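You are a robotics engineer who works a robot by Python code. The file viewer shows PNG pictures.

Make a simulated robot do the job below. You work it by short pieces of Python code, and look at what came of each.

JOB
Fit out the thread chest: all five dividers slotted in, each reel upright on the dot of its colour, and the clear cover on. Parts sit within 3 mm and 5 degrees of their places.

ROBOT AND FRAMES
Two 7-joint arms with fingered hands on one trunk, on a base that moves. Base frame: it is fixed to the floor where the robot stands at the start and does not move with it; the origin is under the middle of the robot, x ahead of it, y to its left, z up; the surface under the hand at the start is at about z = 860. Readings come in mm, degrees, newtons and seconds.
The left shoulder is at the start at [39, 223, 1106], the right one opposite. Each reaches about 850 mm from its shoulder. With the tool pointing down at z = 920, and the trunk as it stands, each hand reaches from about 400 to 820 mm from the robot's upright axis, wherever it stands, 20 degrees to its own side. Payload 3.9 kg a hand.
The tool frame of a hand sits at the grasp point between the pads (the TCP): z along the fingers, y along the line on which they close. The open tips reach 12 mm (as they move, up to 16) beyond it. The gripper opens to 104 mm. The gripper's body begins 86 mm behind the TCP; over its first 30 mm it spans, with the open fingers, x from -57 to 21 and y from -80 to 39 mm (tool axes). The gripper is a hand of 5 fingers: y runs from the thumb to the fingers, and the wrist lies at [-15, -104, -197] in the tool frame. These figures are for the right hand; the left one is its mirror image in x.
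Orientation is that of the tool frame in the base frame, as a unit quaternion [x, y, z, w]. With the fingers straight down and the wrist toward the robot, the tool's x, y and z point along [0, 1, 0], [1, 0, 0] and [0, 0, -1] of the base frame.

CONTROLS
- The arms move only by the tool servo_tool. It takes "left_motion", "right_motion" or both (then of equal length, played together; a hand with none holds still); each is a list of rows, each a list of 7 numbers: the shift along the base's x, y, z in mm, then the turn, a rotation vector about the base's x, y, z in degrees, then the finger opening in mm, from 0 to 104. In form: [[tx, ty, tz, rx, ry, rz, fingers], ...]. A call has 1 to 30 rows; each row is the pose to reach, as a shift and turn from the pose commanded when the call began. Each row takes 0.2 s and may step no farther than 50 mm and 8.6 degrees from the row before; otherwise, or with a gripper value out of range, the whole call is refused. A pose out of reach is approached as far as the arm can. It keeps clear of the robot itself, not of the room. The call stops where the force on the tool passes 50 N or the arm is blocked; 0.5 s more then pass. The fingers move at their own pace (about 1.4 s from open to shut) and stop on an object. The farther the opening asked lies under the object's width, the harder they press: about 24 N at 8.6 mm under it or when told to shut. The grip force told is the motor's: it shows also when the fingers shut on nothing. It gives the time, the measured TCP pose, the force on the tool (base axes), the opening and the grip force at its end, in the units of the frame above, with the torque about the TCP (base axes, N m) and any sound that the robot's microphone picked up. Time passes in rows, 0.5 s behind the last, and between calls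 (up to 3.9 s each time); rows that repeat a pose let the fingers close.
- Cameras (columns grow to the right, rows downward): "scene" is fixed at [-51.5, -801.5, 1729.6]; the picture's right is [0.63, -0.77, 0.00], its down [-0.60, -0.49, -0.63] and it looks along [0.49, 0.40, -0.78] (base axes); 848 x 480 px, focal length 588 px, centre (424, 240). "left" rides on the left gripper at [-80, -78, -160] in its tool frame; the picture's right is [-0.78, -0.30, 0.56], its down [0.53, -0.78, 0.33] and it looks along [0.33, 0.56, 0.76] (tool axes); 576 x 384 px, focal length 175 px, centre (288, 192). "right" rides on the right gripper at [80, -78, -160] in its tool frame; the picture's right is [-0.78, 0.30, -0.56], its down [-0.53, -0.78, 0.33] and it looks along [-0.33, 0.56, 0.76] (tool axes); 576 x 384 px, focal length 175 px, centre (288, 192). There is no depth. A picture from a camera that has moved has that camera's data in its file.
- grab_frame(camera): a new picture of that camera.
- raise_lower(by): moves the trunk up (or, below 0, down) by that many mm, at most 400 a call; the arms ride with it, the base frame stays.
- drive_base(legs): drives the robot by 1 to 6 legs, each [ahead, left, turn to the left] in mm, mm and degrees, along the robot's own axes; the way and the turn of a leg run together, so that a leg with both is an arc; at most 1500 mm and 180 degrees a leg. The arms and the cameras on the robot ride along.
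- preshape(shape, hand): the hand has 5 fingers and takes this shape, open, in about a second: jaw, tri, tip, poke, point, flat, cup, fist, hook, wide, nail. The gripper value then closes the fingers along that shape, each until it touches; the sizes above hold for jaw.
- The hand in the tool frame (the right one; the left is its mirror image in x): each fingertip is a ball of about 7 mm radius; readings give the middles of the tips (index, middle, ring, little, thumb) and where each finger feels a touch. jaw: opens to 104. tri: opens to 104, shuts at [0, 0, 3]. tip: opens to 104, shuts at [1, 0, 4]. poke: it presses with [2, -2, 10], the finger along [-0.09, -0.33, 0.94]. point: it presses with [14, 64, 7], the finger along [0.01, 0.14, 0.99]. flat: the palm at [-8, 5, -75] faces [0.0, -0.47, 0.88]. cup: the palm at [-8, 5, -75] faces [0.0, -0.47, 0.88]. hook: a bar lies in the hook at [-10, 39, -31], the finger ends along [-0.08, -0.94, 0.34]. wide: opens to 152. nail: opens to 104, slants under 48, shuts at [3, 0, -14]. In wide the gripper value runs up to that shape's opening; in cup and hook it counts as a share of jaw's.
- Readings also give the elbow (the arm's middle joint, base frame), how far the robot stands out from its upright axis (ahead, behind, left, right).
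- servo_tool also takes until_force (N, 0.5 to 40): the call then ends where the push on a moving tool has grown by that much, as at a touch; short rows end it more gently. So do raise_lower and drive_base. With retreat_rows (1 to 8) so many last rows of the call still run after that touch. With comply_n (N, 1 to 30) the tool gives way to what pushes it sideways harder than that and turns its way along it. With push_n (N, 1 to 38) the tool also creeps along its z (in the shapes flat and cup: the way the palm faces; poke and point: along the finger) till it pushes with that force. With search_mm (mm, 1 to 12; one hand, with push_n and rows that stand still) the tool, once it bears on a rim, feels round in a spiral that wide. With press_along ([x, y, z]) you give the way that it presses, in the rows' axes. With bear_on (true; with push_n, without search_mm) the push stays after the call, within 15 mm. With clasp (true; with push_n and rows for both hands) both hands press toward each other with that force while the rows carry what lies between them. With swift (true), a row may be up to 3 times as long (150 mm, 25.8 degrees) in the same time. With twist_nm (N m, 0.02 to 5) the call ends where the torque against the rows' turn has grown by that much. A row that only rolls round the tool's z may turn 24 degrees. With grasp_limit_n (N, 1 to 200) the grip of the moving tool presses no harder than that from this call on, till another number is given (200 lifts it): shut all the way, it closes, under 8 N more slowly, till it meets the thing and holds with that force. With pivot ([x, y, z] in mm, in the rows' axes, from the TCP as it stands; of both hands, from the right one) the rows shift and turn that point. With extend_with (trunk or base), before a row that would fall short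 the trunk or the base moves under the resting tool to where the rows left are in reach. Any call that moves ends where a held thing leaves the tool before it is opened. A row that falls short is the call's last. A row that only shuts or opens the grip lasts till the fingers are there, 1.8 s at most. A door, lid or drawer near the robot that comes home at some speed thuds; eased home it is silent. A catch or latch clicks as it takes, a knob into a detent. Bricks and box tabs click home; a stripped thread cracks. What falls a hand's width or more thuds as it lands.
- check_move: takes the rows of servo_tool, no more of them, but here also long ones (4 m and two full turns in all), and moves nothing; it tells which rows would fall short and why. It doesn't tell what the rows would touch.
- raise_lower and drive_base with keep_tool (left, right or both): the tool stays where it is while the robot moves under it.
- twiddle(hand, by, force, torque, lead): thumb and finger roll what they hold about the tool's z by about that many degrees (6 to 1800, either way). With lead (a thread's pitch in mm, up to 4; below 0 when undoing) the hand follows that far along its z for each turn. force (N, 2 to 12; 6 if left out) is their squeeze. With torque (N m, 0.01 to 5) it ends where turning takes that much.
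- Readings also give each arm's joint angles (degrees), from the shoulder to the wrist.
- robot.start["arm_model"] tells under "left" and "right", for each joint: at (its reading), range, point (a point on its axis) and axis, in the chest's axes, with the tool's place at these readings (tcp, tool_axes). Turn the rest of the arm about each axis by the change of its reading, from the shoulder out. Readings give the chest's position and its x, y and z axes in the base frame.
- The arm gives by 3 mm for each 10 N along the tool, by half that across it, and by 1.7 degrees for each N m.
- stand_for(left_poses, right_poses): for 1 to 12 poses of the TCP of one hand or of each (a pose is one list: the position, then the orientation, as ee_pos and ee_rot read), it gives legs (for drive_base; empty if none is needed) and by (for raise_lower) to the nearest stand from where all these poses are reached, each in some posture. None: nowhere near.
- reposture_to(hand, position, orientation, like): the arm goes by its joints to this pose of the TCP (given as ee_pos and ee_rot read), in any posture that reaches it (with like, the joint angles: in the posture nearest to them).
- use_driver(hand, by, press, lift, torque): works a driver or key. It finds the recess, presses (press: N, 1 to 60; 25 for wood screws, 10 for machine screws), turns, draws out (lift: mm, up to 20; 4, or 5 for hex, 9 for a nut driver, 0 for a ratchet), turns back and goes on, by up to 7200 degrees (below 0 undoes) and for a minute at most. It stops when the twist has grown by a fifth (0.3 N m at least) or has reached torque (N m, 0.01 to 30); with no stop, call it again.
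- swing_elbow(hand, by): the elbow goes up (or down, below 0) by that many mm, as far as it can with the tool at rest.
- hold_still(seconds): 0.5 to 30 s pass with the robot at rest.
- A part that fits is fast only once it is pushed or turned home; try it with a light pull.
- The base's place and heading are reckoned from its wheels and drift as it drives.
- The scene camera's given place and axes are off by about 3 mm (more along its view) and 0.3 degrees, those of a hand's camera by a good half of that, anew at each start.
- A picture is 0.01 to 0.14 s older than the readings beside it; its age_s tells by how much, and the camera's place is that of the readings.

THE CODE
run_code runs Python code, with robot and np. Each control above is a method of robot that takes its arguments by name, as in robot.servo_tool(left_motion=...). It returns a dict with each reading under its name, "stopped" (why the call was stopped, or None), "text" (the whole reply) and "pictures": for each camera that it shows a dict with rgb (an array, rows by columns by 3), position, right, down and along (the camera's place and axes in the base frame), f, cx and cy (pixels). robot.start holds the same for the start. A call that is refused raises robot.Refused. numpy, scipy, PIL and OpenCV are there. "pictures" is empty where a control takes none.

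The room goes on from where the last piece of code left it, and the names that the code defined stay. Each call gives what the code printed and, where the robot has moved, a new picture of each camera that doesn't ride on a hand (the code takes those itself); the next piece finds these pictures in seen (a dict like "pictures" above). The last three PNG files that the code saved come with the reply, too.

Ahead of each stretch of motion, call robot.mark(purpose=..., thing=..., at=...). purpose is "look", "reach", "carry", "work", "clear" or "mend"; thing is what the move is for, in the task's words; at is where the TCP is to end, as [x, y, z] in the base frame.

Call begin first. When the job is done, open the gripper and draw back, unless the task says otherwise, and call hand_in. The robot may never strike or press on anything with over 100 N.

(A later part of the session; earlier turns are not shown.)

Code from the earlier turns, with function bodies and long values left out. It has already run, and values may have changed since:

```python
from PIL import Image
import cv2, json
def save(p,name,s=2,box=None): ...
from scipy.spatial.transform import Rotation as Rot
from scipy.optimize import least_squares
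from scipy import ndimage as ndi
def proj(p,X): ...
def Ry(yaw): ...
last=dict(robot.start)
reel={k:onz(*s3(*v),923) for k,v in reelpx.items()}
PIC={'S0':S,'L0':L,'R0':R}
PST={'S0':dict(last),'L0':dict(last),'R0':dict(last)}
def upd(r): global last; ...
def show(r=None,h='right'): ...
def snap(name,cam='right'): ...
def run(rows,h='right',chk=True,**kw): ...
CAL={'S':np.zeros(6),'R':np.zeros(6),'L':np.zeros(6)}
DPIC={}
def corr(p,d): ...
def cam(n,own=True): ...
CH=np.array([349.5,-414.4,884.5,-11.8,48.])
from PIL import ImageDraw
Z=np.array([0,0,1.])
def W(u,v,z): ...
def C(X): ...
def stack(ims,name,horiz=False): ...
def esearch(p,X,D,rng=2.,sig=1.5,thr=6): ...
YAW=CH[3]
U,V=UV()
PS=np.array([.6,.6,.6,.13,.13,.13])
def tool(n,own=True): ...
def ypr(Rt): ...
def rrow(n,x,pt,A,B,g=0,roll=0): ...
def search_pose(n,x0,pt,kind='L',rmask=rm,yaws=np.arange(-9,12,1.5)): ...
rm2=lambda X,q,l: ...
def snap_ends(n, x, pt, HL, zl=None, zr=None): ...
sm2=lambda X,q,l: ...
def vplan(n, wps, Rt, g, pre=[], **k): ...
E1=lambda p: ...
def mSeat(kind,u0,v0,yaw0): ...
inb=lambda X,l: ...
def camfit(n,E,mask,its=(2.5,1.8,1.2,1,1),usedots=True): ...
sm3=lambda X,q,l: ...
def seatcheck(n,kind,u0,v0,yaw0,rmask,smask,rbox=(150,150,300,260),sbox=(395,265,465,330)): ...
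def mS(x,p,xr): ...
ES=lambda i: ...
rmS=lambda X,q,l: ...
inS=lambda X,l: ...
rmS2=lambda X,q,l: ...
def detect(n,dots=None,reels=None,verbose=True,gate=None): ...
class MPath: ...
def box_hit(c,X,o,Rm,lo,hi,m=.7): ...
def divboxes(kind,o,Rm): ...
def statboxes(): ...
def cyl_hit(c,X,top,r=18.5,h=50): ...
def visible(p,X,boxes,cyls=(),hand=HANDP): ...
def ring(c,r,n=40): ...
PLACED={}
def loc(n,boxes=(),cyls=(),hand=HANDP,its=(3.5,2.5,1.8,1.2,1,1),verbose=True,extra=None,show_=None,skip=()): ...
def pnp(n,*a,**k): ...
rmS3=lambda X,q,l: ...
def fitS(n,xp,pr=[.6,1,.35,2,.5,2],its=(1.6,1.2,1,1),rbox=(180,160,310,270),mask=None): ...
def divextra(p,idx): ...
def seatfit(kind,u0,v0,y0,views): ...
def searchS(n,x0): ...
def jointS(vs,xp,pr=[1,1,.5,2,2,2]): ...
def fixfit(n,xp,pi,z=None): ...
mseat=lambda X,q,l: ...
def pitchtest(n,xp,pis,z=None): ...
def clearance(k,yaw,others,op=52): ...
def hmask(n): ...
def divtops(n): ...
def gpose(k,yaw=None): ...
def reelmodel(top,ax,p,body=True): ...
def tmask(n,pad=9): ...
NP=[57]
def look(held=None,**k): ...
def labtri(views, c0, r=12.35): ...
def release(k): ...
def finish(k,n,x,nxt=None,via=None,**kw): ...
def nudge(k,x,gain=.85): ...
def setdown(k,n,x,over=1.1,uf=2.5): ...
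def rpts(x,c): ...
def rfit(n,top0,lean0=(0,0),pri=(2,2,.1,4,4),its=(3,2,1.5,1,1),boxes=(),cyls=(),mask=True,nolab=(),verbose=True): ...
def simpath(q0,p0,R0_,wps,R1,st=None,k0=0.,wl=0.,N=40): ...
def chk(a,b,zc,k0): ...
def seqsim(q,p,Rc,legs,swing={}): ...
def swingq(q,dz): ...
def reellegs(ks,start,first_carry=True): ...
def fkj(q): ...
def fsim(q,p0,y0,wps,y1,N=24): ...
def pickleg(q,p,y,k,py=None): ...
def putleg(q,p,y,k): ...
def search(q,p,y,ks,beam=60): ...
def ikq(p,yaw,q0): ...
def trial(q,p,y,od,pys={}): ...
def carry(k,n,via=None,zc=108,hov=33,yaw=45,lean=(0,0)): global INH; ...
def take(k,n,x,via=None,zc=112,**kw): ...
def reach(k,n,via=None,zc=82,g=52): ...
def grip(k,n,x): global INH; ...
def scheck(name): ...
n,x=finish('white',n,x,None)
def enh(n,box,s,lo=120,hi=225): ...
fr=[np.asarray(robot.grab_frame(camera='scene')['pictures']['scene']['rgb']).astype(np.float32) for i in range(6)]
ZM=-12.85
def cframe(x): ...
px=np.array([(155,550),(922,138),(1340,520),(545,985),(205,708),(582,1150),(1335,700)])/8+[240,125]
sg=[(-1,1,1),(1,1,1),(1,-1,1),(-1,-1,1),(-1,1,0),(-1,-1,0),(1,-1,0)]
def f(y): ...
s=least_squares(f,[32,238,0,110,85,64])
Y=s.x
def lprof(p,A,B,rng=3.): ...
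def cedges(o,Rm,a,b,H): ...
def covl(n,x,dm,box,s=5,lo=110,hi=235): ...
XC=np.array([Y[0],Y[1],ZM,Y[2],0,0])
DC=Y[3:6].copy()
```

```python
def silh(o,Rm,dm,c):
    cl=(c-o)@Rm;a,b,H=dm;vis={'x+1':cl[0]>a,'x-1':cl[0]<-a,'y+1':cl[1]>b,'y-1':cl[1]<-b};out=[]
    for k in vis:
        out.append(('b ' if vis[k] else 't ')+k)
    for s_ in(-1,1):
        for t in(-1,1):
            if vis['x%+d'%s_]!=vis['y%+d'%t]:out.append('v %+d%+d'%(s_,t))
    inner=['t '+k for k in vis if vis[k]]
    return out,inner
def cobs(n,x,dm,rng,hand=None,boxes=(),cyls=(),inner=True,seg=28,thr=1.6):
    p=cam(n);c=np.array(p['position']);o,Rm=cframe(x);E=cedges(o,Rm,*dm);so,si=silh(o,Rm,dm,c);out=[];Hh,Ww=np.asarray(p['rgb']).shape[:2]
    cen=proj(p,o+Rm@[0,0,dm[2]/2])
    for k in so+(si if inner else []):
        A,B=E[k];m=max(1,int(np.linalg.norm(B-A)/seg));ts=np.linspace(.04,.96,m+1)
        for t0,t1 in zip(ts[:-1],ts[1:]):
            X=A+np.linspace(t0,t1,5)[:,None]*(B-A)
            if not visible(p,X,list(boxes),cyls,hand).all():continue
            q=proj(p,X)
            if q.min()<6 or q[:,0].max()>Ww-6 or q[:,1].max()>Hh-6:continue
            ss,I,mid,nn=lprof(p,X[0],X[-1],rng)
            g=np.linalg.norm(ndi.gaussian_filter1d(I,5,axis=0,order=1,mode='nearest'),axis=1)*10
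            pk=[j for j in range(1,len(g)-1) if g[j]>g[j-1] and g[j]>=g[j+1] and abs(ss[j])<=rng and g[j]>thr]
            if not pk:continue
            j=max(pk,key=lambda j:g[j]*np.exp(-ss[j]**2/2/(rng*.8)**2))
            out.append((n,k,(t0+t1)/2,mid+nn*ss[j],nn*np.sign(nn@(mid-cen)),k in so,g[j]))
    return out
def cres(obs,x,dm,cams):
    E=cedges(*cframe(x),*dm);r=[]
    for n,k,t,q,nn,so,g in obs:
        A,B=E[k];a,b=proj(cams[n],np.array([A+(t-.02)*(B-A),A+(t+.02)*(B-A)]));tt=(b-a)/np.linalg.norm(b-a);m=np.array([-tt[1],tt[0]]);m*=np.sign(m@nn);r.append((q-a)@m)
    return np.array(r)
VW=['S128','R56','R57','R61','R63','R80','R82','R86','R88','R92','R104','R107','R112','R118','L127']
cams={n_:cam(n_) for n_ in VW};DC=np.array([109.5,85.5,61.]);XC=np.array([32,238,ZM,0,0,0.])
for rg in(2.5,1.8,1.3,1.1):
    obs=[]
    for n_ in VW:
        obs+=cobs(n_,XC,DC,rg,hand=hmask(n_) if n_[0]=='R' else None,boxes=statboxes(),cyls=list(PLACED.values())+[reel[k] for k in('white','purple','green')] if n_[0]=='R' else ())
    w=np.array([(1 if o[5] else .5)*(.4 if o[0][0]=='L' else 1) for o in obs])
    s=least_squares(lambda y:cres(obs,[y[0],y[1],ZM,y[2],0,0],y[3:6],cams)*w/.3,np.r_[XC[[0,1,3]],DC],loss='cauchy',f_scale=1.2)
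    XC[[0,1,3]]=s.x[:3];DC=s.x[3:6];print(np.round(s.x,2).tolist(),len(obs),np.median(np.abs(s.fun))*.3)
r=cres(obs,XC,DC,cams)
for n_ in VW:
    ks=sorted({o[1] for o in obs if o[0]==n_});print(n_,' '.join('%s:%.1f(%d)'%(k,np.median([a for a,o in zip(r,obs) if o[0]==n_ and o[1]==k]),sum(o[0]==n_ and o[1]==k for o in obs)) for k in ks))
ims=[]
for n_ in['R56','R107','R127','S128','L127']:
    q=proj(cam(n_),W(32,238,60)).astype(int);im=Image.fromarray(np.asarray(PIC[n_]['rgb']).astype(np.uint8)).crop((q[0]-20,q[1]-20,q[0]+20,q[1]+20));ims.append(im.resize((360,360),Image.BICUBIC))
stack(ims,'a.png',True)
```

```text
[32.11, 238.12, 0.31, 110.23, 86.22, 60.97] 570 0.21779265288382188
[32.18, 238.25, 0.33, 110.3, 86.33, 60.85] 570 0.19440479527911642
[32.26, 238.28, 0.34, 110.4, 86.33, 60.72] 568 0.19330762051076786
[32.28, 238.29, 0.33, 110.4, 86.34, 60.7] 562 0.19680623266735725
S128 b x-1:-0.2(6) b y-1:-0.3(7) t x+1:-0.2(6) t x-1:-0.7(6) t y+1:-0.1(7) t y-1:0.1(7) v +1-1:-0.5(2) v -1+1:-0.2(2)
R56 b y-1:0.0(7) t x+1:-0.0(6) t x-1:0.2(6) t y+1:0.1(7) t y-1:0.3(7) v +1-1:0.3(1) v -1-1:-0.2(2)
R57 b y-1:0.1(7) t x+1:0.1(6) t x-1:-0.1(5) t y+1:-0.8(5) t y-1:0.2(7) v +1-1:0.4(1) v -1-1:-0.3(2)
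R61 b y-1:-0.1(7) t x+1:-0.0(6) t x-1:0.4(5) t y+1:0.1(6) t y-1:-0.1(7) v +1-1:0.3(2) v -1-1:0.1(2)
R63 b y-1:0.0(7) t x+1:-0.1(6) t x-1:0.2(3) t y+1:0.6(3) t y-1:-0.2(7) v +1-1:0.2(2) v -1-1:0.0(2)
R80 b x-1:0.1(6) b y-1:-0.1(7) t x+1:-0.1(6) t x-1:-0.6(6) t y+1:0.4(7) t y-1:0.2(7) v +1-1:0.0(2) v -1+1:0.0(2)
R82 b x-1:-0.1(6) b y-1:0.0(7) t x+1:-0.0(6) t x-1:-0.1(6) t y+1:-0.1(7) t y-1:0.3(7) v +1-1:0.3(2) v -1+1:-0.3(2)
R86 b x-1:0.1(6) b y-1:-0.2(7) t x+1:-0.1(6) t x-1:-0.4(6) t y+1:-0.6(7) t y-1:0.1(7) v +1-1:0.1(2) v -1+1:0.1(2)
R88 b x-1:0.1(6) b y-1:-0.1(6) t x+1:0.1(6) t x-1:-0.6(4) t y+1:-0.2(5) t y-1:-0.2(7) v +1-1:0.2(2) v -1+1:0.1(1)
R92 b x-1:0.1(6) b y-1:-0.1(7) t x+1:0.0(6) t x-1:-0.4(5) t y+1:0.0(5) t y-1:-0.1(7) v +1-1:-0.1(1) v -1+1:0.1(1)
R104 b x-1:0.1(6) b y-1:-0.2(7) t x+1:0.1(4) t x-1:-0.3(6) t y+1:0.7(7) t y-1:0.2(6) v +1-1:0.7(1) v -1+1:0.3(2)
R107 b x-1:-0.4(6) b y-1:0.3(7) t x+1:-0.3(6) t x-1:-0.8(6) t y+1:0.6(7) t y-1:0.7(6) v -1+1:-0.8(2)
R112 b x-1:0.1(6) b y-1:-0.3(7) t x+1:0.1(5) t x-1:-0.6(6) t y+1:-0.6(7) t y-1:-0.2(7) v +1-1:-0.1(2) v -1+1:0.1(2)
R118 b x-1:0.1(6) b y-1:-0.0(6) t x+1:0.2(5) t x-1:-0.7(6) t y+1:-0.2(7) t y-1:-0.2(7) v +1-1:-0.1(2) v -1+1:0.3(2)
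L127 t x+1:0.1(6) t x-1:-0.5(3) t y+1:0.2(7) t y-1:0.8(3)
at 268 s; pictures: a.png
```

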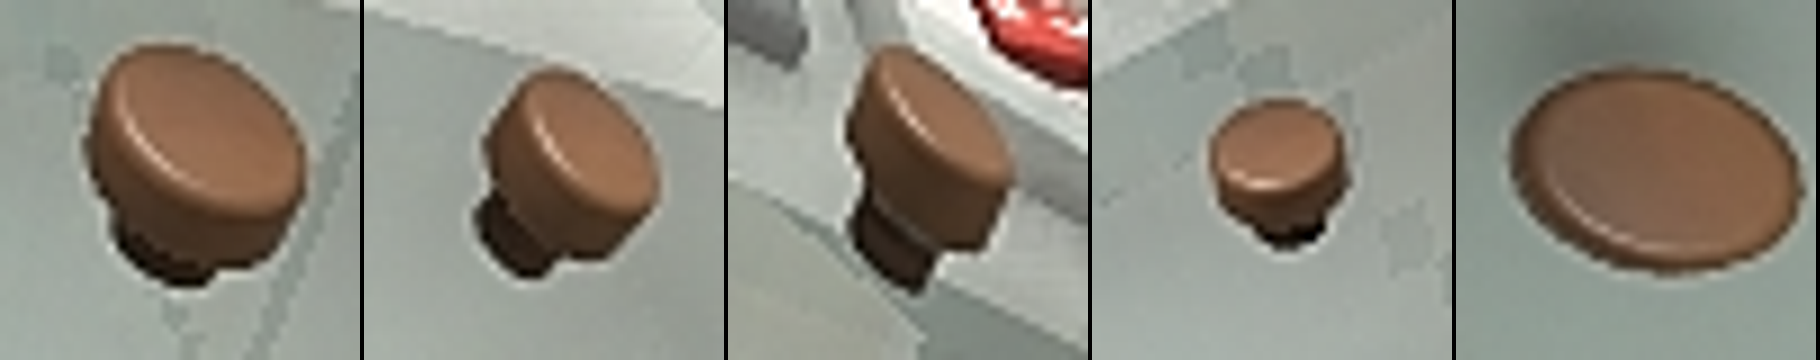

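```python
def kpts(y,c,base=None,ax=Z):
    u,v,zt,rh,th,rs=y;top=W(u,v,zt) if base is None else base
    e1=U-(U@ax)*ax;e1/=np.linalg.norm(e1);e2=np.cross(ax,e1);d=c-top;a0=np.arctan2(d@e2,d@e1);X=[];D=[];L=[];dist=np.hypot(d@e1,d@e2)
    def rg(h,r,an,lab):
        m=np.cos(an)[:,None]*e1+np.sin(an)[:,None]*e2;X.append(top-h*ax+r*m);D.append(np.cross(ax,m));L.extend([lab]*len(an))
    rg(.45,rh-.45,a0+np.pi+np.radians(np.linspace(-80,80,20)),'top')
    rg(th-.45,rh-.45,a0+np.radians(np.r_[np.linspace(-80,-48,5),np.linspace(48,80,5)]),'low')
    rg(zt-47.85,rs,a0+np.radians(np.linspace(-70,70,10)),'stem')
    for s in(-1,1):
        a=a0+s*np.arccos(min(rh/dist,1));m=np.cos(a)*e1+np.sin(a)*e2;hs=np.linspace(2.5,th-2.5,4)
        X.append(top-hs[:,None]*ax+rh*m);D.append(np.tile(ax,(len(hs),1)));L.extend(['side']*len(hs))
    return np.concatenate(X),np.concatenate(D),np.array(L)
KV=['S128','R56','R57','R63','R80','R82','R88','R95','R104','R107','R115','R127'];y=np.array([32.3,238.3,71,14,11,7.])
for rg in(3,2,1.5,1,1):
    dat=[]
    for n_ in KV:
        p=cam(n_);X,D,L=kpts(y,np.array(p['position']));q,nn,ok=esearch(p,X,D,rg,rg*.8,thr=15);dat.append((p,q,nn,ok))
    s=least_squares(lambda y:np.concatenate([((proj(p,kpts(y,np.array(p['position']))[0])-q)*nn).sum(1)[ok]/.3 for p,q,nn,ok in dat]),y,loss='cauchy');y=s.x
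print(np.round(y,2).tolist(),np.median(np.abs(s.fun))*.3);KN=y.copy()
ims=[]
for n_ in['R56','R107','R127','S128']:
    p=cam(n_);q=proj(p,W(32,238,60)).astype(int);im=Image.fromarray(np.asarray(PIC[n_]['rgb']).astype(np.uint8)).crop((q[0]-20,q[1]-20,q[0]+20,q[1]+20)).resize((400,400),Image.BICUBIC);d=ImageDraw.Draw(im)
    for a in (proj(p,kpts(y,np.array(p['position']))[0])-(q-20))*10:d.ellipse([*(a-1.5),*(a+1.5)],fill=(0,255,0))
    ims.append(im)
stack(ims,'a.png',True)
# wall thickness: top view from the left hand, and close view from the white reel's pick
stack([enh('R122',(100,0,300,384),3.5,130,200),enh('R90',(100,100,300,384),3.5,120,200)],'b.png',True)
```

```text
[32.06, 237.48, 72.25, 13.75, 12.27, 6.58] 0.10590378469342625
at 268 s; pictures: a.png, b.png
```

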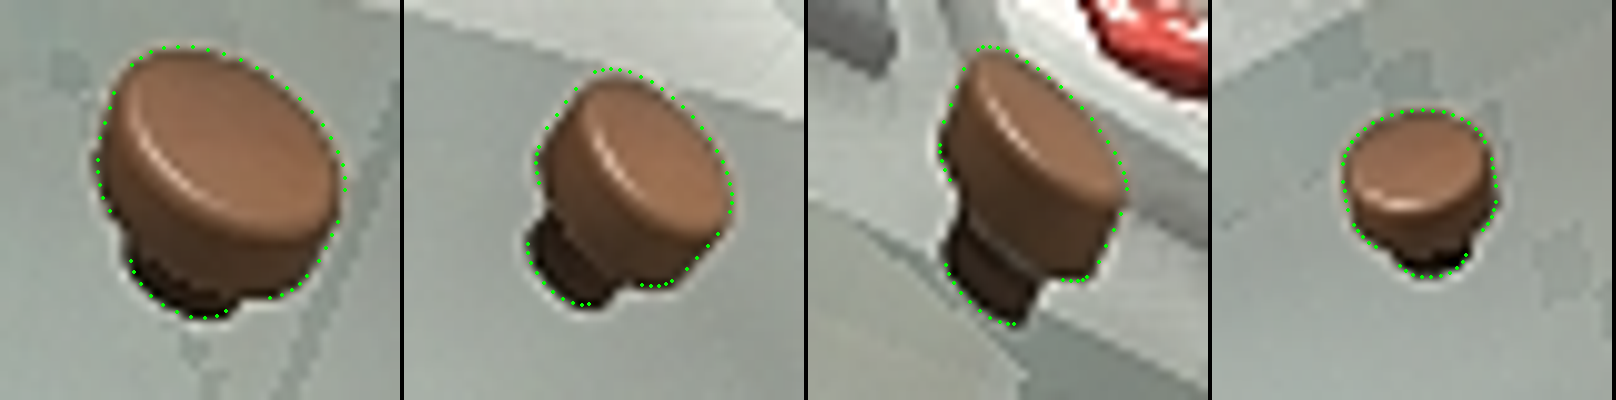

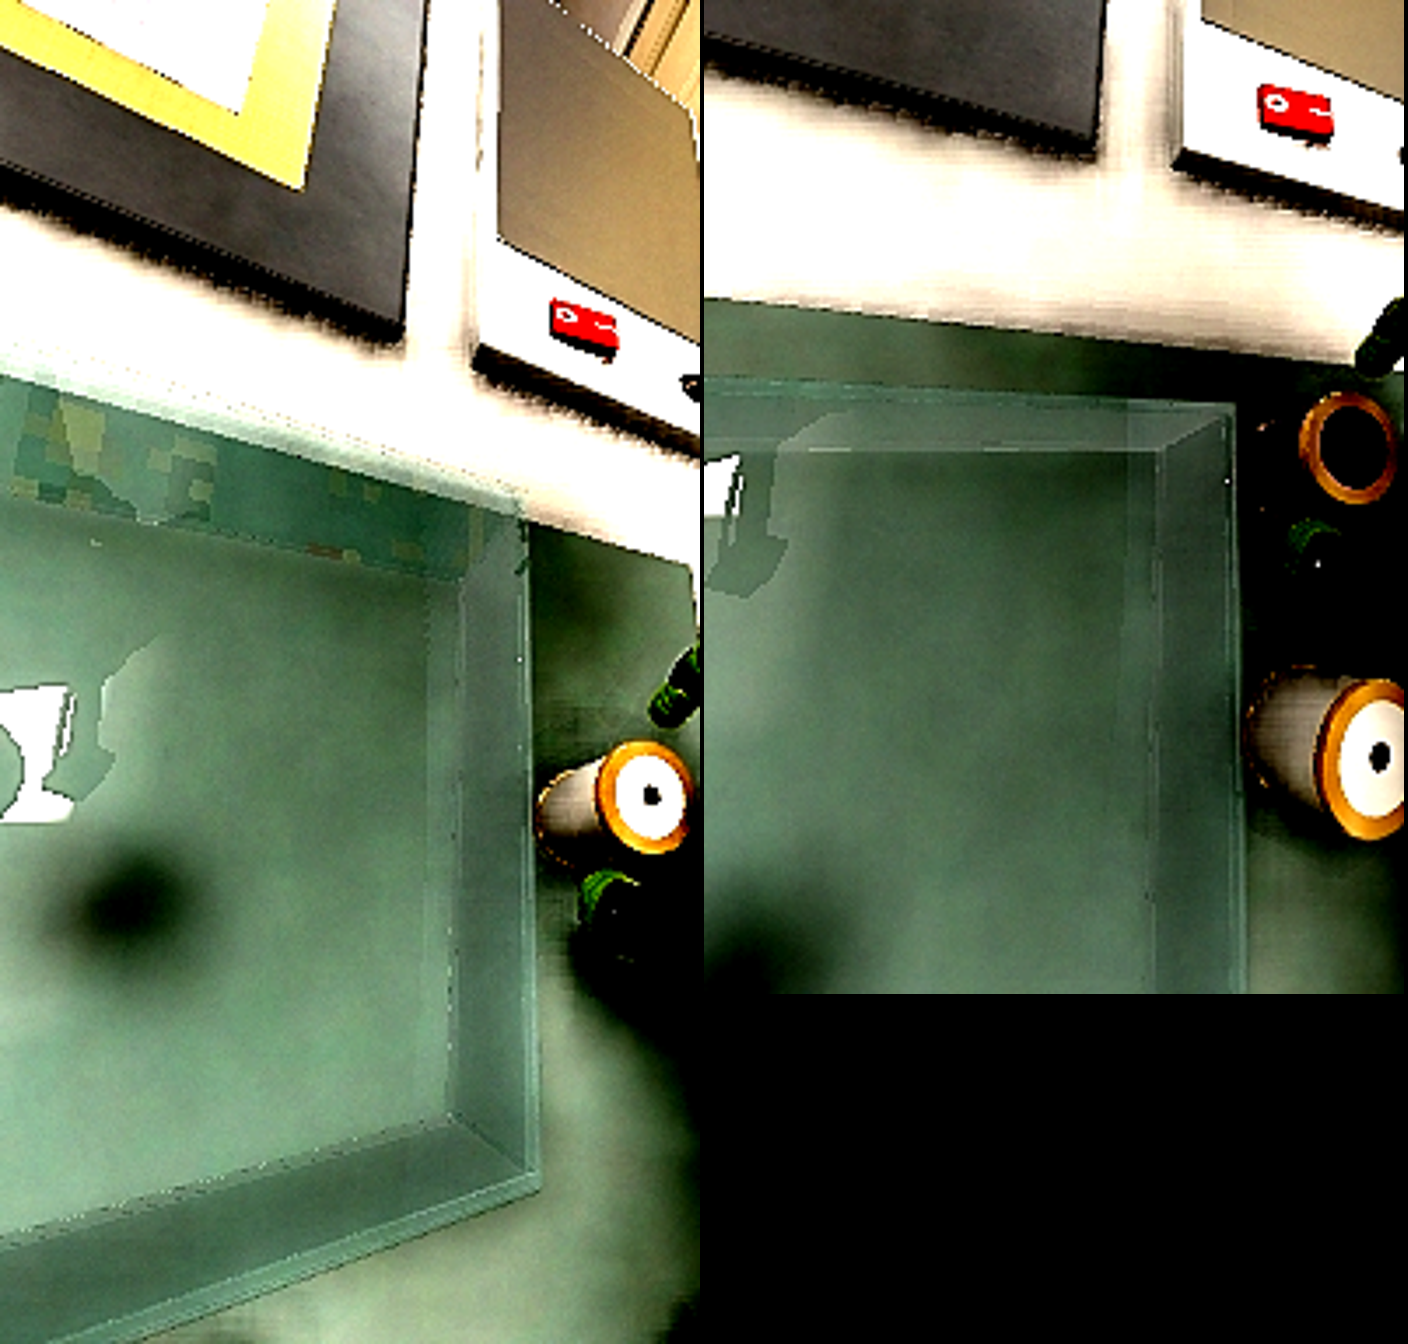

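```python
tp,tR=tool('R127');q0=last['right_joint angles'];KG=W(32.1,237.8,68)
for psi in(0,20,45,70,80,90,100,110,120,135):
    a=fsim(q0,tp,45,[W(-49,-71,100),W(32,238,100),KG],psi)
    for dy in(-90,90):
        b=fsim(a[0],KG,psi,[W(32,238,146),W(0,0,146),W(0,0,78)],psi+dy)
        if min(a[1],b[1])>0:print(psi,psi+dy,a[0].round(0),np.round(a[1:4]),a[4].round(0),b[0].round(0),np.round(b[1:4]),b[4].round(0))
```

```text
0 90 [  82.   48.  -61.  132.   56. -108.   81.] [  4. 163. 163.] [-75. -58. 163.] [ 63.  93. -46. 102. 128. -85. -66.] [  4. 170. 170.] [-271. -196.  224.]
20 110 [ 81.  56. -61. 132.  62. -92.  60.] [  9. 170. 170.] [-100.  -93.  170.] [  67.   84.  -46.   96.  126. -100.  -79.] [  6. 177. 177.] [-231. -184.  200.]
70 -20 [ 84.  63. -65. 119.  94. -68.  -4.] [ 20. 185. 185.] [-127. -121.  185.] [ 91.  97. -69. 137.  67. -89.  71.] [  7. 190. 190.] [-297. -201.  220.]
80 -10 [ 85.  62. -66. 115. 101. -70. -17.] [ 23. 186. 186.] [-122. -117.  186.] [ 92. 101. -70. 136.  70. -81.  59.] [  8. 191. 191.] [-317. -203.  221.]
90 0 [ 86.  60. -66. 110. 107. -73. -29.] [ 24. 186. 186.] [-114. -109.  186.] [ 92. 103. -72. 134.  75. -74.  46.] [ 10. 191. 191.] [-332. -204.  221.]
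100 10 [ 86.  58. -67. 106. 112. -77. -40.] [ 26. 186. 186.] [-104. -100.  186.] [ 93. 105. -72. 132.  81. -68.  32.] [ 12. 191. 191.] [-342. -204.  221.]
110 20 [ 87.  55. -68. 102. 116. -82. -51.] [ 27. 186. 186.] [-94. -88. 186.] [ 92. 106. -73. 129.  88. -64.  18.] [ 15. 192. 192.] [-347. -204.  221.]
120 30 [ 88.  52. -68.  98. 119. -87. -60.] [ 24. 186. 186.] [-83. -74. 186.] [ 92. 106. -73. 125.  96. -63.   3.] [ 19. 192. 192.] [-346. -204.  222.]
135 45 [ 89.  48. -69.  92. 122. -96. -73.] [ 16. 187. 187.] [-68. -52. 187.] [ 91. 104. -73. 120. 108. -64. -18.] [ 16. 193. 193.] [-336. -204.  222.]
at 268 s; pictures: none, as the robot has not moved
```

```python
KC=W(32.15,237.8,72.25);Rt=Ry(YAW+105);P_=KC-[0,0,4]-Rt.apply([0,-.5,0])
robot.mark(purpose='reach',thing='clear cover',at=P_.round(1).tolist())
c0=C(tp);c1=C(P_)
rows=vplan('R127',[W(c0[0],c0[1],98),W(c1[0],c1[1],104),P_],Rt,48,vmax=38,blend=24,rspan=(.1,.85),gspan=(.15,.6));print(len(rows))
run(rows);NP[0]=128;snap('R129');n='R129';NP[0]=129
save(PIC[n],'a.png',2.5);print(C(tool(n,False)[0]),last['right_fingertips'],C(np.array(last['right_elbow'])))
scheck('S129')
```

```text
15
t=271.0 stop=None p=[ 436.1 -188.9  952.3] yaw=93.21 tilt=(-0.11,-0.12) F=[-0.3, -0.3, 0.6] T=[0.01, 0.01, -0.01] w=47.4 gf=0.0 q=[86.5, 56.3, -66.6, 103.5, 114.7, -80.2, -45.8]
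   | right joints allow a turn about the tool's z of: [220.0, -140.0]
[ 33.6 239.4  67.5] [[-0.4, 31.2, 4.5], [-9.1, -4.1, -47.8], [-24.8, -6.8, -54.7], [-35.9, -8.5, -61.7], [-0.4, -32.4, 2.0]] [-95.8 -92.3 185.3]
orange scene [0.6 0.5] hand [0.4 0.5] 12.34 39
yellow scene [-1.1 -0.1] hand [-1.1 -0.5] 13.02 72
green scene [ 0.8 -0.3] hand [ 0.6 -0.4] 12.49 72
pink scene [ 0.1 -0.2] hand [ 0.  -0.1] 12.11 51
brown scene [ 1.1 -0.4] hand [ 1.1 -0.4] 12.28 62
at 271 s; pictures: scene, a.png
```

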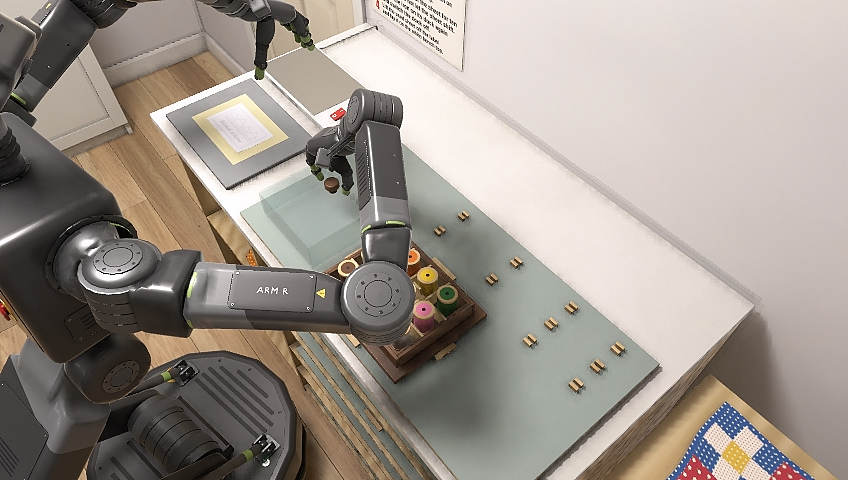

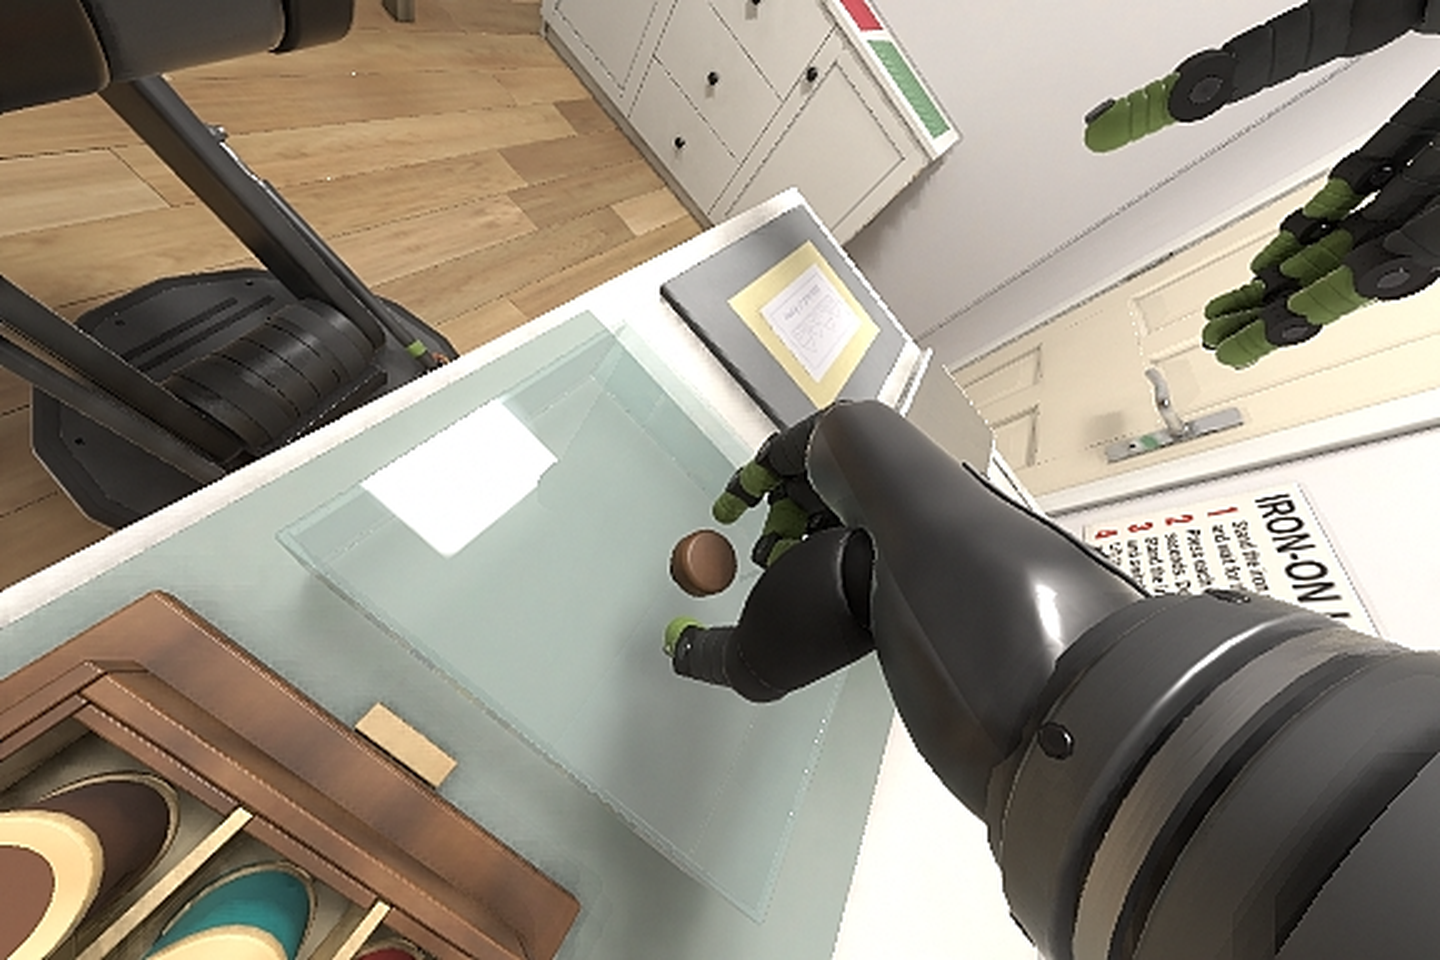

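```python
def kobs(p,top,ax,rg,mask=None):
    X,D,L=kpts(KN,np.array(p['position']),top,ax);q,nn,ok=esearch(p,X,D,rg,rg*.8,thr=12)
    ok&=(L!='stem')
    if mask is not None:ok&=~mask.contains_points(proj(p,X))
    return X,q,nn,ok
def camfromcover(n,its=(3,2,1.5,1.1,1)):
    d=DPIC.get(n,np.zeros(6)).copy();DPIC[n]=d
    for rg in its:
        obs=cobs(n,XC,DC,rg,hand=hmask(n),seg=20);X,q,nn,ok=kobs(cam(n),KC,Z,rg)
        w=np.array([(1 if o[5] else .4) for o in obs])
        def f(d):
            p=corr(PIC[n],CAL['R']+d);return np.r_[cres(obs,XC,DC,{n:p})*w/.3,((proj(p,X)-q)*nn).sum(1)[ok]/.3,d/PS]
        s=least_squares(f,d,loss='cauchy',f_scale=1.5);d=s.x;DPIC[n]=d
    r=cres(obs,XC,DC,{n:cam(n)})
    print('d',d.round(2).tolist(),C(tool(n)[0]),ypr(tool(n)[1]),' '.join('%s:%.1f(%d)'%(k,np.median([a for a,o in zip(r,obs) if o[1]==k]),sum(o[1]==k for o in obs)) for k in sorted({o[1] for o in obs})),'knob',ok.sum(),np.median(np.abs(((proj(cam(n),X)-q)*nn).sum(1)[ok])).round(2))
camfromcover(n);tp,tR=tool(n);print('knob in tool',tR.inv().apply(KC-tp))
covl(n,XC,DC,(100,110,380,384),4.5,120,240).save('a.png')
p=cam(n);q=proj(p,KC).astype(int);im=Image.fromarray(np.asarray(PIC[n]['rgb']).astype(np.uint8)).crop((q[0]-40,q[1]-40,q[0]+40,q[1]+40)).resize((800,800),Image.BICUBIC);d=ImageDraw.Draw(im)
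for a in (proj(p,kpts(KN,np.array(p['position']),KC)[0])-(q-40))*10:d.ellipse([*(a-1.5),*(a+1.5)],fill=(0,255,0))
im.save('b.png')
```

```text
d [-0.09, 0.89, -0.06, -0.15, 0.06, -0.1] [ 34.7 238.5  67.3] [105.08, 0.05, -0.11] b y-1:-0.0(11) t x+1:-0.2(5) t x-1:-0.1(8) t y+1:0.2(4) t y-1:-0.1(11) v +1-1:0.3(3) v -1-1:0.1(3) knob 38 0.09
knob in tool [ 2.7 -0.  -5. ]
at 271 s; pictures: a.png, b.png
```

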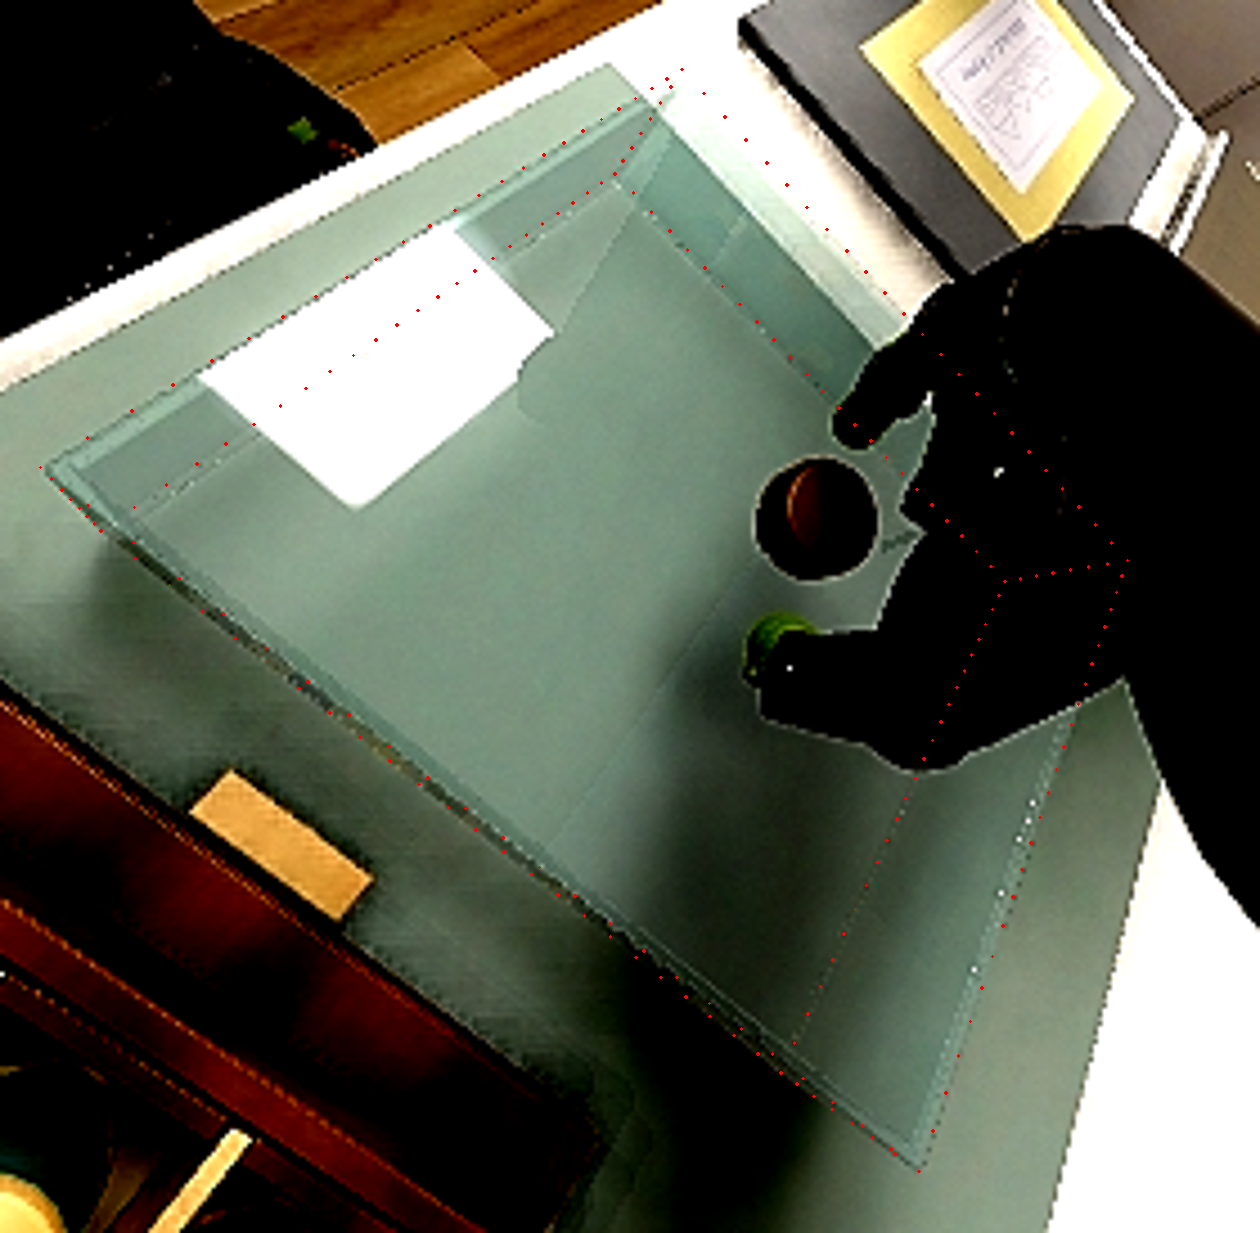

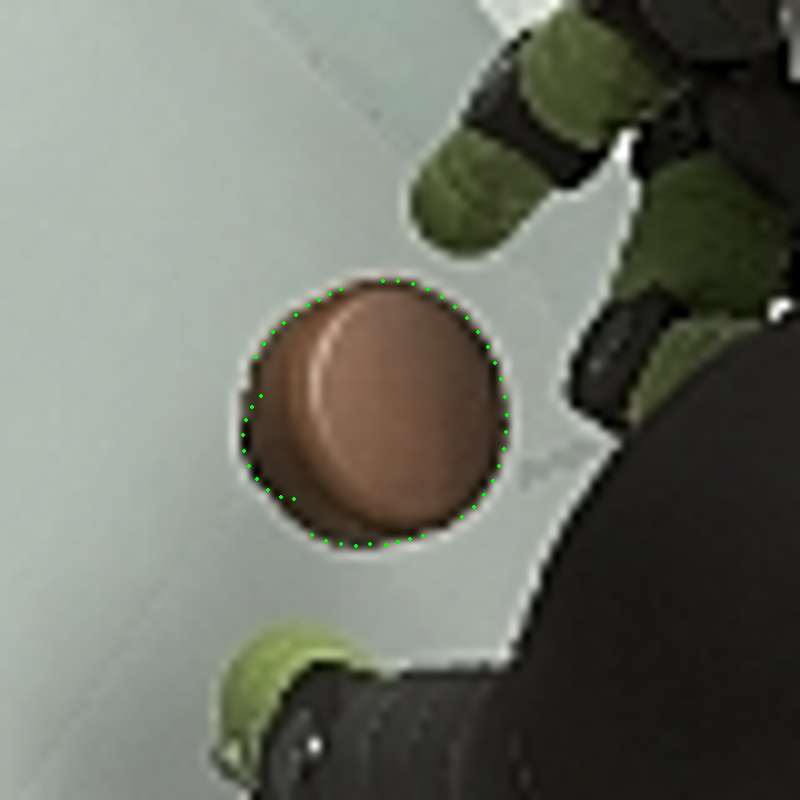

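```python
def lookc():
    NP[0]+=1;n='R%d'%NP[0];snap(n);camfromcover(n);tp,tR=tool(n);it=tR.inv().apply(KC-tp);print('knob in tool',it);return n,it
e=tR.inv().apply(KC-tp)-[-.2,-.6,-4.4];d=tR.apply(e)
run([[*(d*.6),0,0,0,43],[*d,0,0,0,38]]);n,it=lookc();tp,tR=tool(n)
e=it-[-.2,-.6,-4.4];e=np.where(np.abs(e)>[.45,.8,1.2],e,0);d=tR.apply(e);print('rest',e)
if np.abs(e).max()<2:
    run([[*d,0,0,0,0]]*4,grasp_limit_n=7);print(last['right_fingertips']);n,it=lookc()
p=cam(n);q=proj(p,KC).astype(int);im=Image.fromarray(np.asarray(PIC[n]['rgb']).astype(np.uint8)).crop((q[0]-40,q[1]-40,q[0]+40,q[1]+40)).resize((800,800),Image.BICUBIC);d=ImageDraw.Draw(im)
for a in (proj(p,kpts(KN,np.array(p['position']),KC)[0])-(q-40))*10:d.ellipse([*(a-1.5),*(a+1.5)],fill=(0,255,0))
im.save('b.png')
```

```text
t=271.9 stop=None p=[ 432.8 -189.5  954.7] yaw=93.09 tilt=(-0.11,-0.00) F=[0.6, -0.9, -0.7] T=[-0.02, 0.0, 0.04] w=37.1 gf=0.0 q=[86.5, 56.6, -66.5, 104.3, 114.7, -80.1, -45.3]
   | right joints allow a turn about the tool's z of: [220.0, -140.0]
d [0.28, -0.68, -0.42, -0.09, 0.13, -0.12] [ 31.6 238.7  67.9] [105.09, 0.09, -0.1] b y-1:-0.0(11) t x+1:-0.1(6) t x-1:-0.2(8) t y+1:0.2(5) t y-1:-0.2(11) v +1-1:0.1(3) v -1-1:0.2(3) knob 38 0.08
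knob in tool [-0.4 -1.  -4.3]
rest [0. 0. 0.]
t=274.0 stop=None p=[ 432.8 -189.1  954.7] yaw=93.09 tilt=(-0.11,-0.00) F=[0.8, 1.5, -0.2] T=[0.02, -0.03, 0.0] w=23.1 gf=7.3 q=[86.5, 56.6, -66.5, 104.3, 114.7, -80.0, -45.3]
   | right_mean force: [-0.17, 0.78, 0.22]
   | right_touch: [[-0.3, 11.6, 3.8], -, -, -, [0.1, -15.6, 2.9]]
   | right joints allow a turn about the tool's z of: [220.0, -140.0]
[[1.1, 17.5, 4.4], [-7.4, -4.1, -56.7], [-24.1, -6.6, -64.3], [-35.7, -7.0, -68.9], [0.2, -19.6, 2.8]]
d [0.11, -0.44, -0.31, -0.05, 0.18, -0.12] [ 31.5 239.1  67.8] [105.12, 0.09, -0.03] b y-1:-0.0(11) t x+1:-0.3(6) t x-1:-0.2(8) t y+1:0.1(5) t y-1:-0.3(11) v +1-1:0.1(3) v -1-1:0.2(3) knob 38 0.13
knob in tool [-0.3 -1.5 -4.5]
at 274 s; pictures: scene, b.png
```

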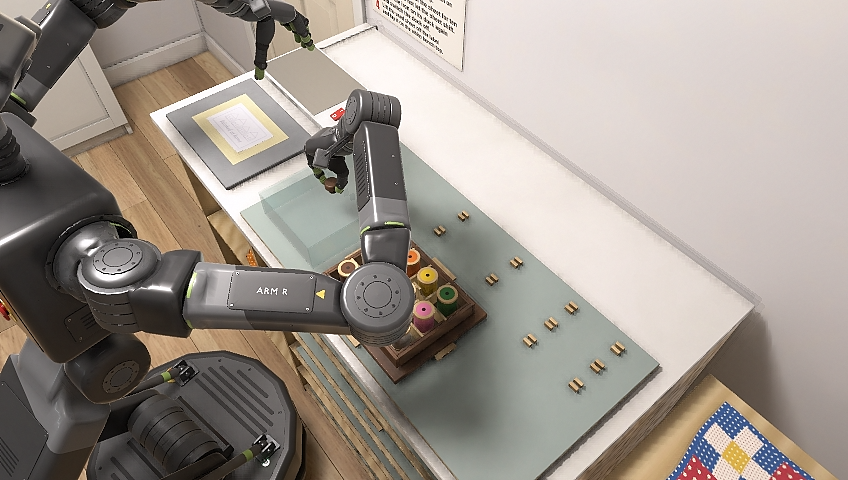

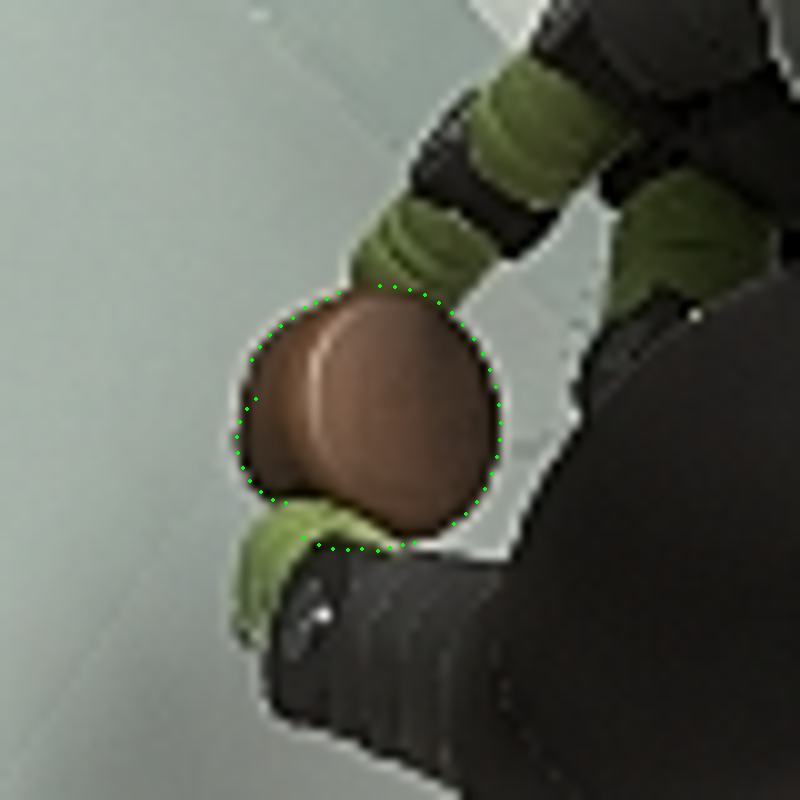

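```python
tp0,tR0=tool(n);o0,Rm0=cframe(XC)
CO=tR0.inv().apply(o0-tp0);CR=tR0.inv()*Rot.from_matrix(Rm0)
robot.mark(purpose='carry',thing='clear cover',at=W(0,0,77.7).round(1).tolist())
run([[0,0,0,0,0,0,0],[0,0,2,0,0,0,0],[0,0,8,0,0,0,0],[0,0,18,0,0,0,0],[0,0,27,0,0,0,0],[0,0,30,0,0,0,0]],grasp_limit_n=12)
NP[0]+=1;n='R%d'%NP[0];snap(n);print(last['right_fingertips'])
def toX(o,Rm):
    ez=Rm[:,2];l=np.degrees([ez@U,ez@V]);R2=Rot.from_rotvec(np.radians(l[0])*V-np.radians(l[1])*U).as_matrix().T@Rm
    return np.r_[C(o),np.degrees(np.arctan2(R2[1,0],R2[0,0]))-CH[3],l]
KOFF=Rm0.T@(KC-o0)
def cfit(n,views=(),x0=None,its=(3,2,1.5,1.1,1),pri=(3,3,1.5,3,3,3),boxes=(),cyls=(),masks={}):
    tp,tR=tool(n);x=toX(tp+tR.apply(CO),(tR*CR).as_matrix()) if x0 is None else np.array(x0,float);xp=x.copy();cams={m:cam(m) for m in [n]+list(views)}
    for rg in its:
        obs=cobs(n,x,DC,rg,hand=hmask(n),seg=20,boxes=boxes,cyls=cyls)
        for m in views:obs+=cobs(m,x,DC,rg,hand=masks.get(m),seg=24,boxes=boxes,cyls=cyls)
        o,Rm=cframe(x);X,q,nn,ok=kobs(cams[n],o+Rm@KOFF,Rm[:,2],rg,tmask(n,8));Xl=(X-o)@Rm
        ok&=np.linalg.norm(proj(cams[n],X)-proj(cams[n],tp+tR.apply(PST[n]['right_fingertips'][0])),axis=1)>8
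        w=np.array([(1 if o_[5] else .4) for o_ in obs])
        def f(x):
            o,Rm=cframe(x);return np.r_[cres(obs,x,DC,cams)*w/.3,((proj(cams[n],o+Xl@Rm.T)-q)*nn).sum(1)[ok]/.3,(x-xp)/pri]
        s=least_squares(f,x,loss='cauchy',f_scale=1.5);x=s.x
    r=cres(obs,x,DC,cams);sd=np.sqrt(np.diag(np.linalg.inv(s.jac.T@s.jac)));o,Rm=cframe(x)
    with np.printoptions(precision=2):
        print('rigid',xp,'\nfit  ',x,'sd',sd,'knob in tool',tR.inv().apply(o+Rm@KOFF-tp),'knob pts',ok.sum())
    for m in cams:print('  ',m,' '.join('%s:%.1f(%d)'%(k,np.median([a for a,o_ in zip(r,obs) if o_[1]==k and o_[0]==m]),sum(o_[1]==k and o_[0]==m for o_ in obs)) for k in sorted({o_[1] for o_ in obs if o_[0]==m})))
    return x
xc=cfit(n);covl(n,xc,DC,(100,110,380,384),4.5,120,240).save('a.png')
```

```text
t=275.5 stop=None p=[ 431.9 -186.7  982.5] yaw=93.09 tilt=(-0.23,-0.01) F=[0.0, 1.2, -3.2] T=[0.0, 0.02, -0.02] w=21.6 gf=12.1 q=[89.5, 55.5, -64.7, 103.2, 116.4, -83.3, -43.0]
   | right_touch: [[-0.3, 11.8, 3.9], -, -, -, [-0.3, -14.9, 3.0]]
   | right joints allow a turn about the tool's z of: [190.0, -130.0]
[[0.1, 16.4, 4.5], [-7.4, -2.4, -58.5], [-25.3, -4.5, -64.6], [-36.5, -6.6, -70.6], [1.4, -20.4, 3.4]]
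rigid [ 30.59 239.53  17.6    0.28   0.27   0.03] 
fit   [ 30.03 238.54  16.38  -0.75   1.07   0.49] sd [0.16 0.08 0.2  0.05 0.12 0.13] knob in tool [-0.8  -1.91 -3.22] knob pts 21
   R132 b y-1:-0.0(11) t x+1:-0.1(6) t x-1:0.1(8) t y+1:-0.2(5) t y-1:0.1(11) v +1-1:0.1(3) v -1-1:0.0(3)
at 276 s; pictures: scene, a.png
```

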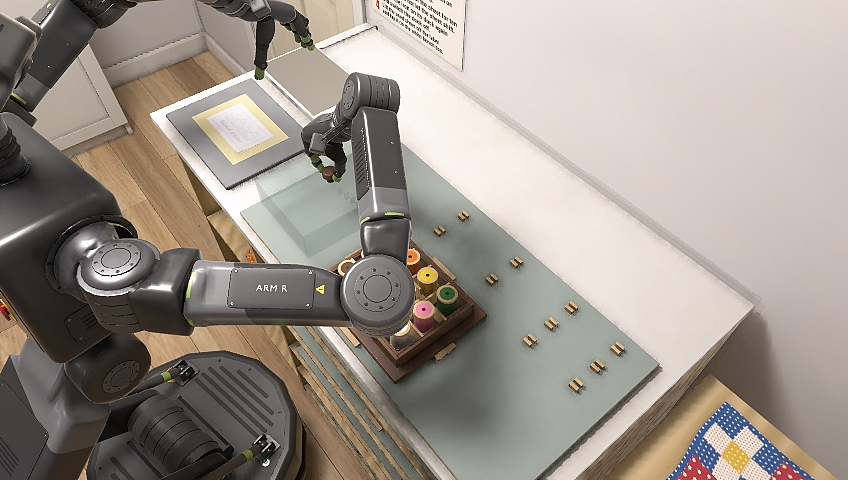

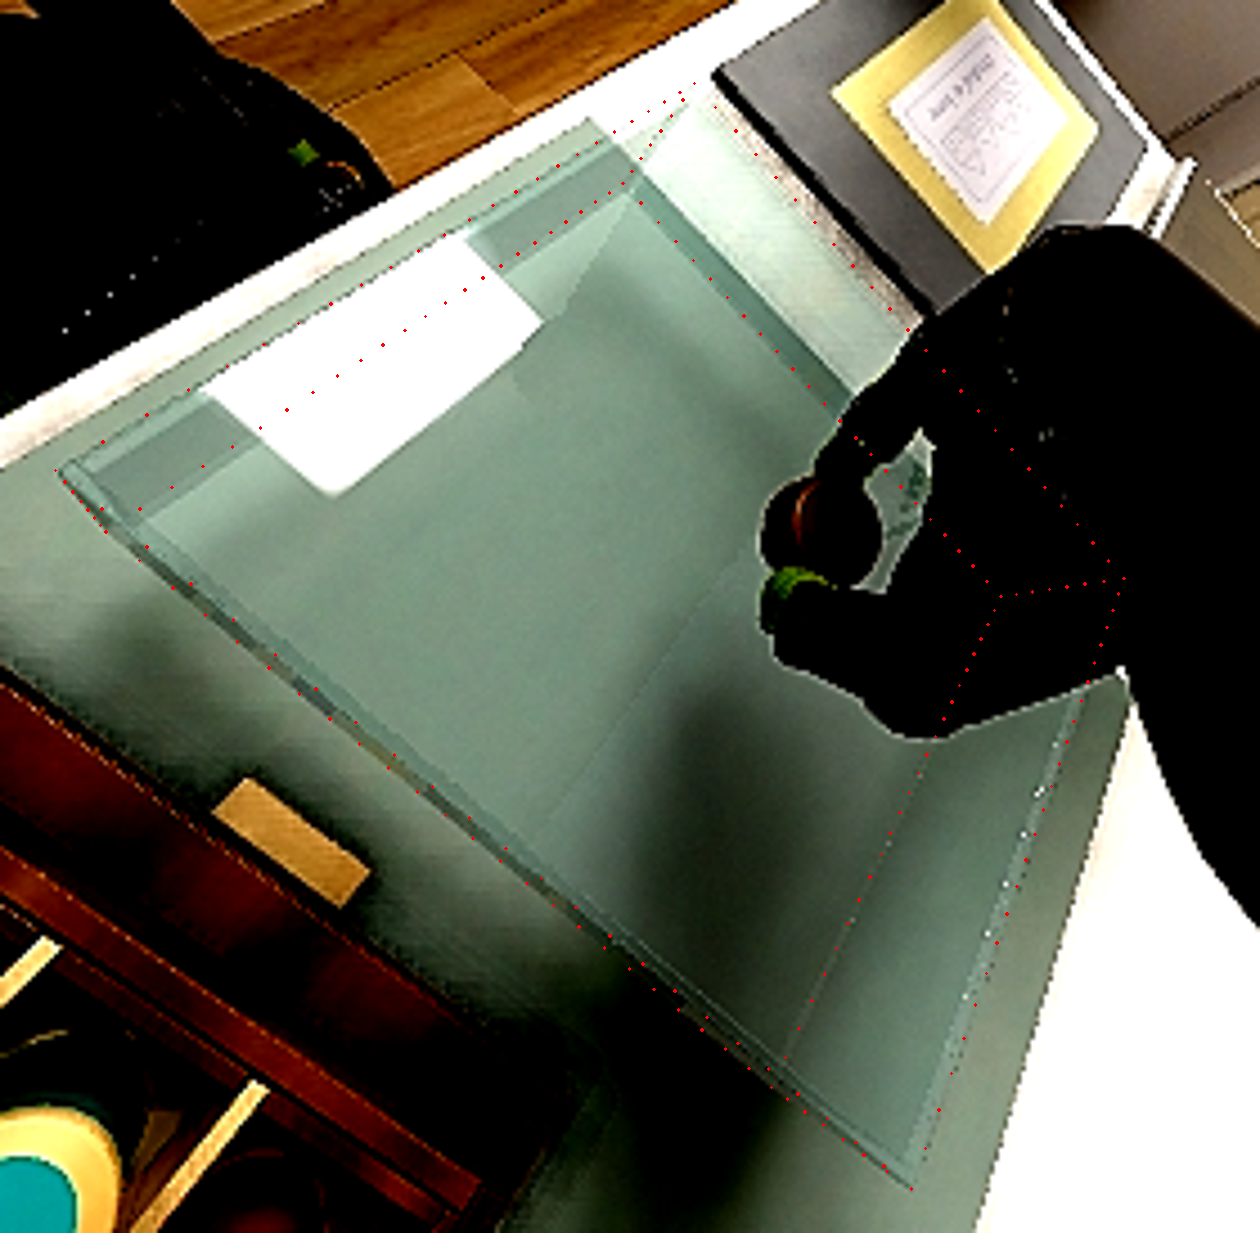

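```python
r=upd(robot.hold_still(seconds=1.0));show(r)
NP[0]+=1;n='R%d'%NP[0];snap(n);xc2=cfit(n,x0=xc)
```

```text
t=276.5 stop=None p=[ 431.9 -186.6  982.4] yaw=93.09 tilt=(-0.11,-0.00) F=[-0.1, -0.4, -2.4] T=[-0.03, 0.03, -0.01] w=21.6 gf=11.8 q=[89.5, 55.5, -64.7, 103.2, 116.4, -83.3, -43.1]
   | right_mean force: [0.01, -0.08, -2.55]
   | right_touch: [[-0.5, 12.2, 4.2], -, -, -, [-0.5, -14.9, 3.7]]
rigid [ 30.03 238.54  16.38  -0.75   1.07   0.49] 
fit   [ 30.16 238.79  16.49  -0.72   0.88   0.4 ] sd [0.16 0.08 0.2  0.05 0.12 0.13] knob in tool [-0.75 -1.93 -3.39] knob pts 21
   R133 b y-1:-0.0(11) t x+1:-0.1(6) t x-1:-0.0(8) t y+1:-0.6(5) t y-1:-0.0(11) v +1-1:0.1(3) v -1-1:0.1(3)
at 277 s; pictures: scene
```

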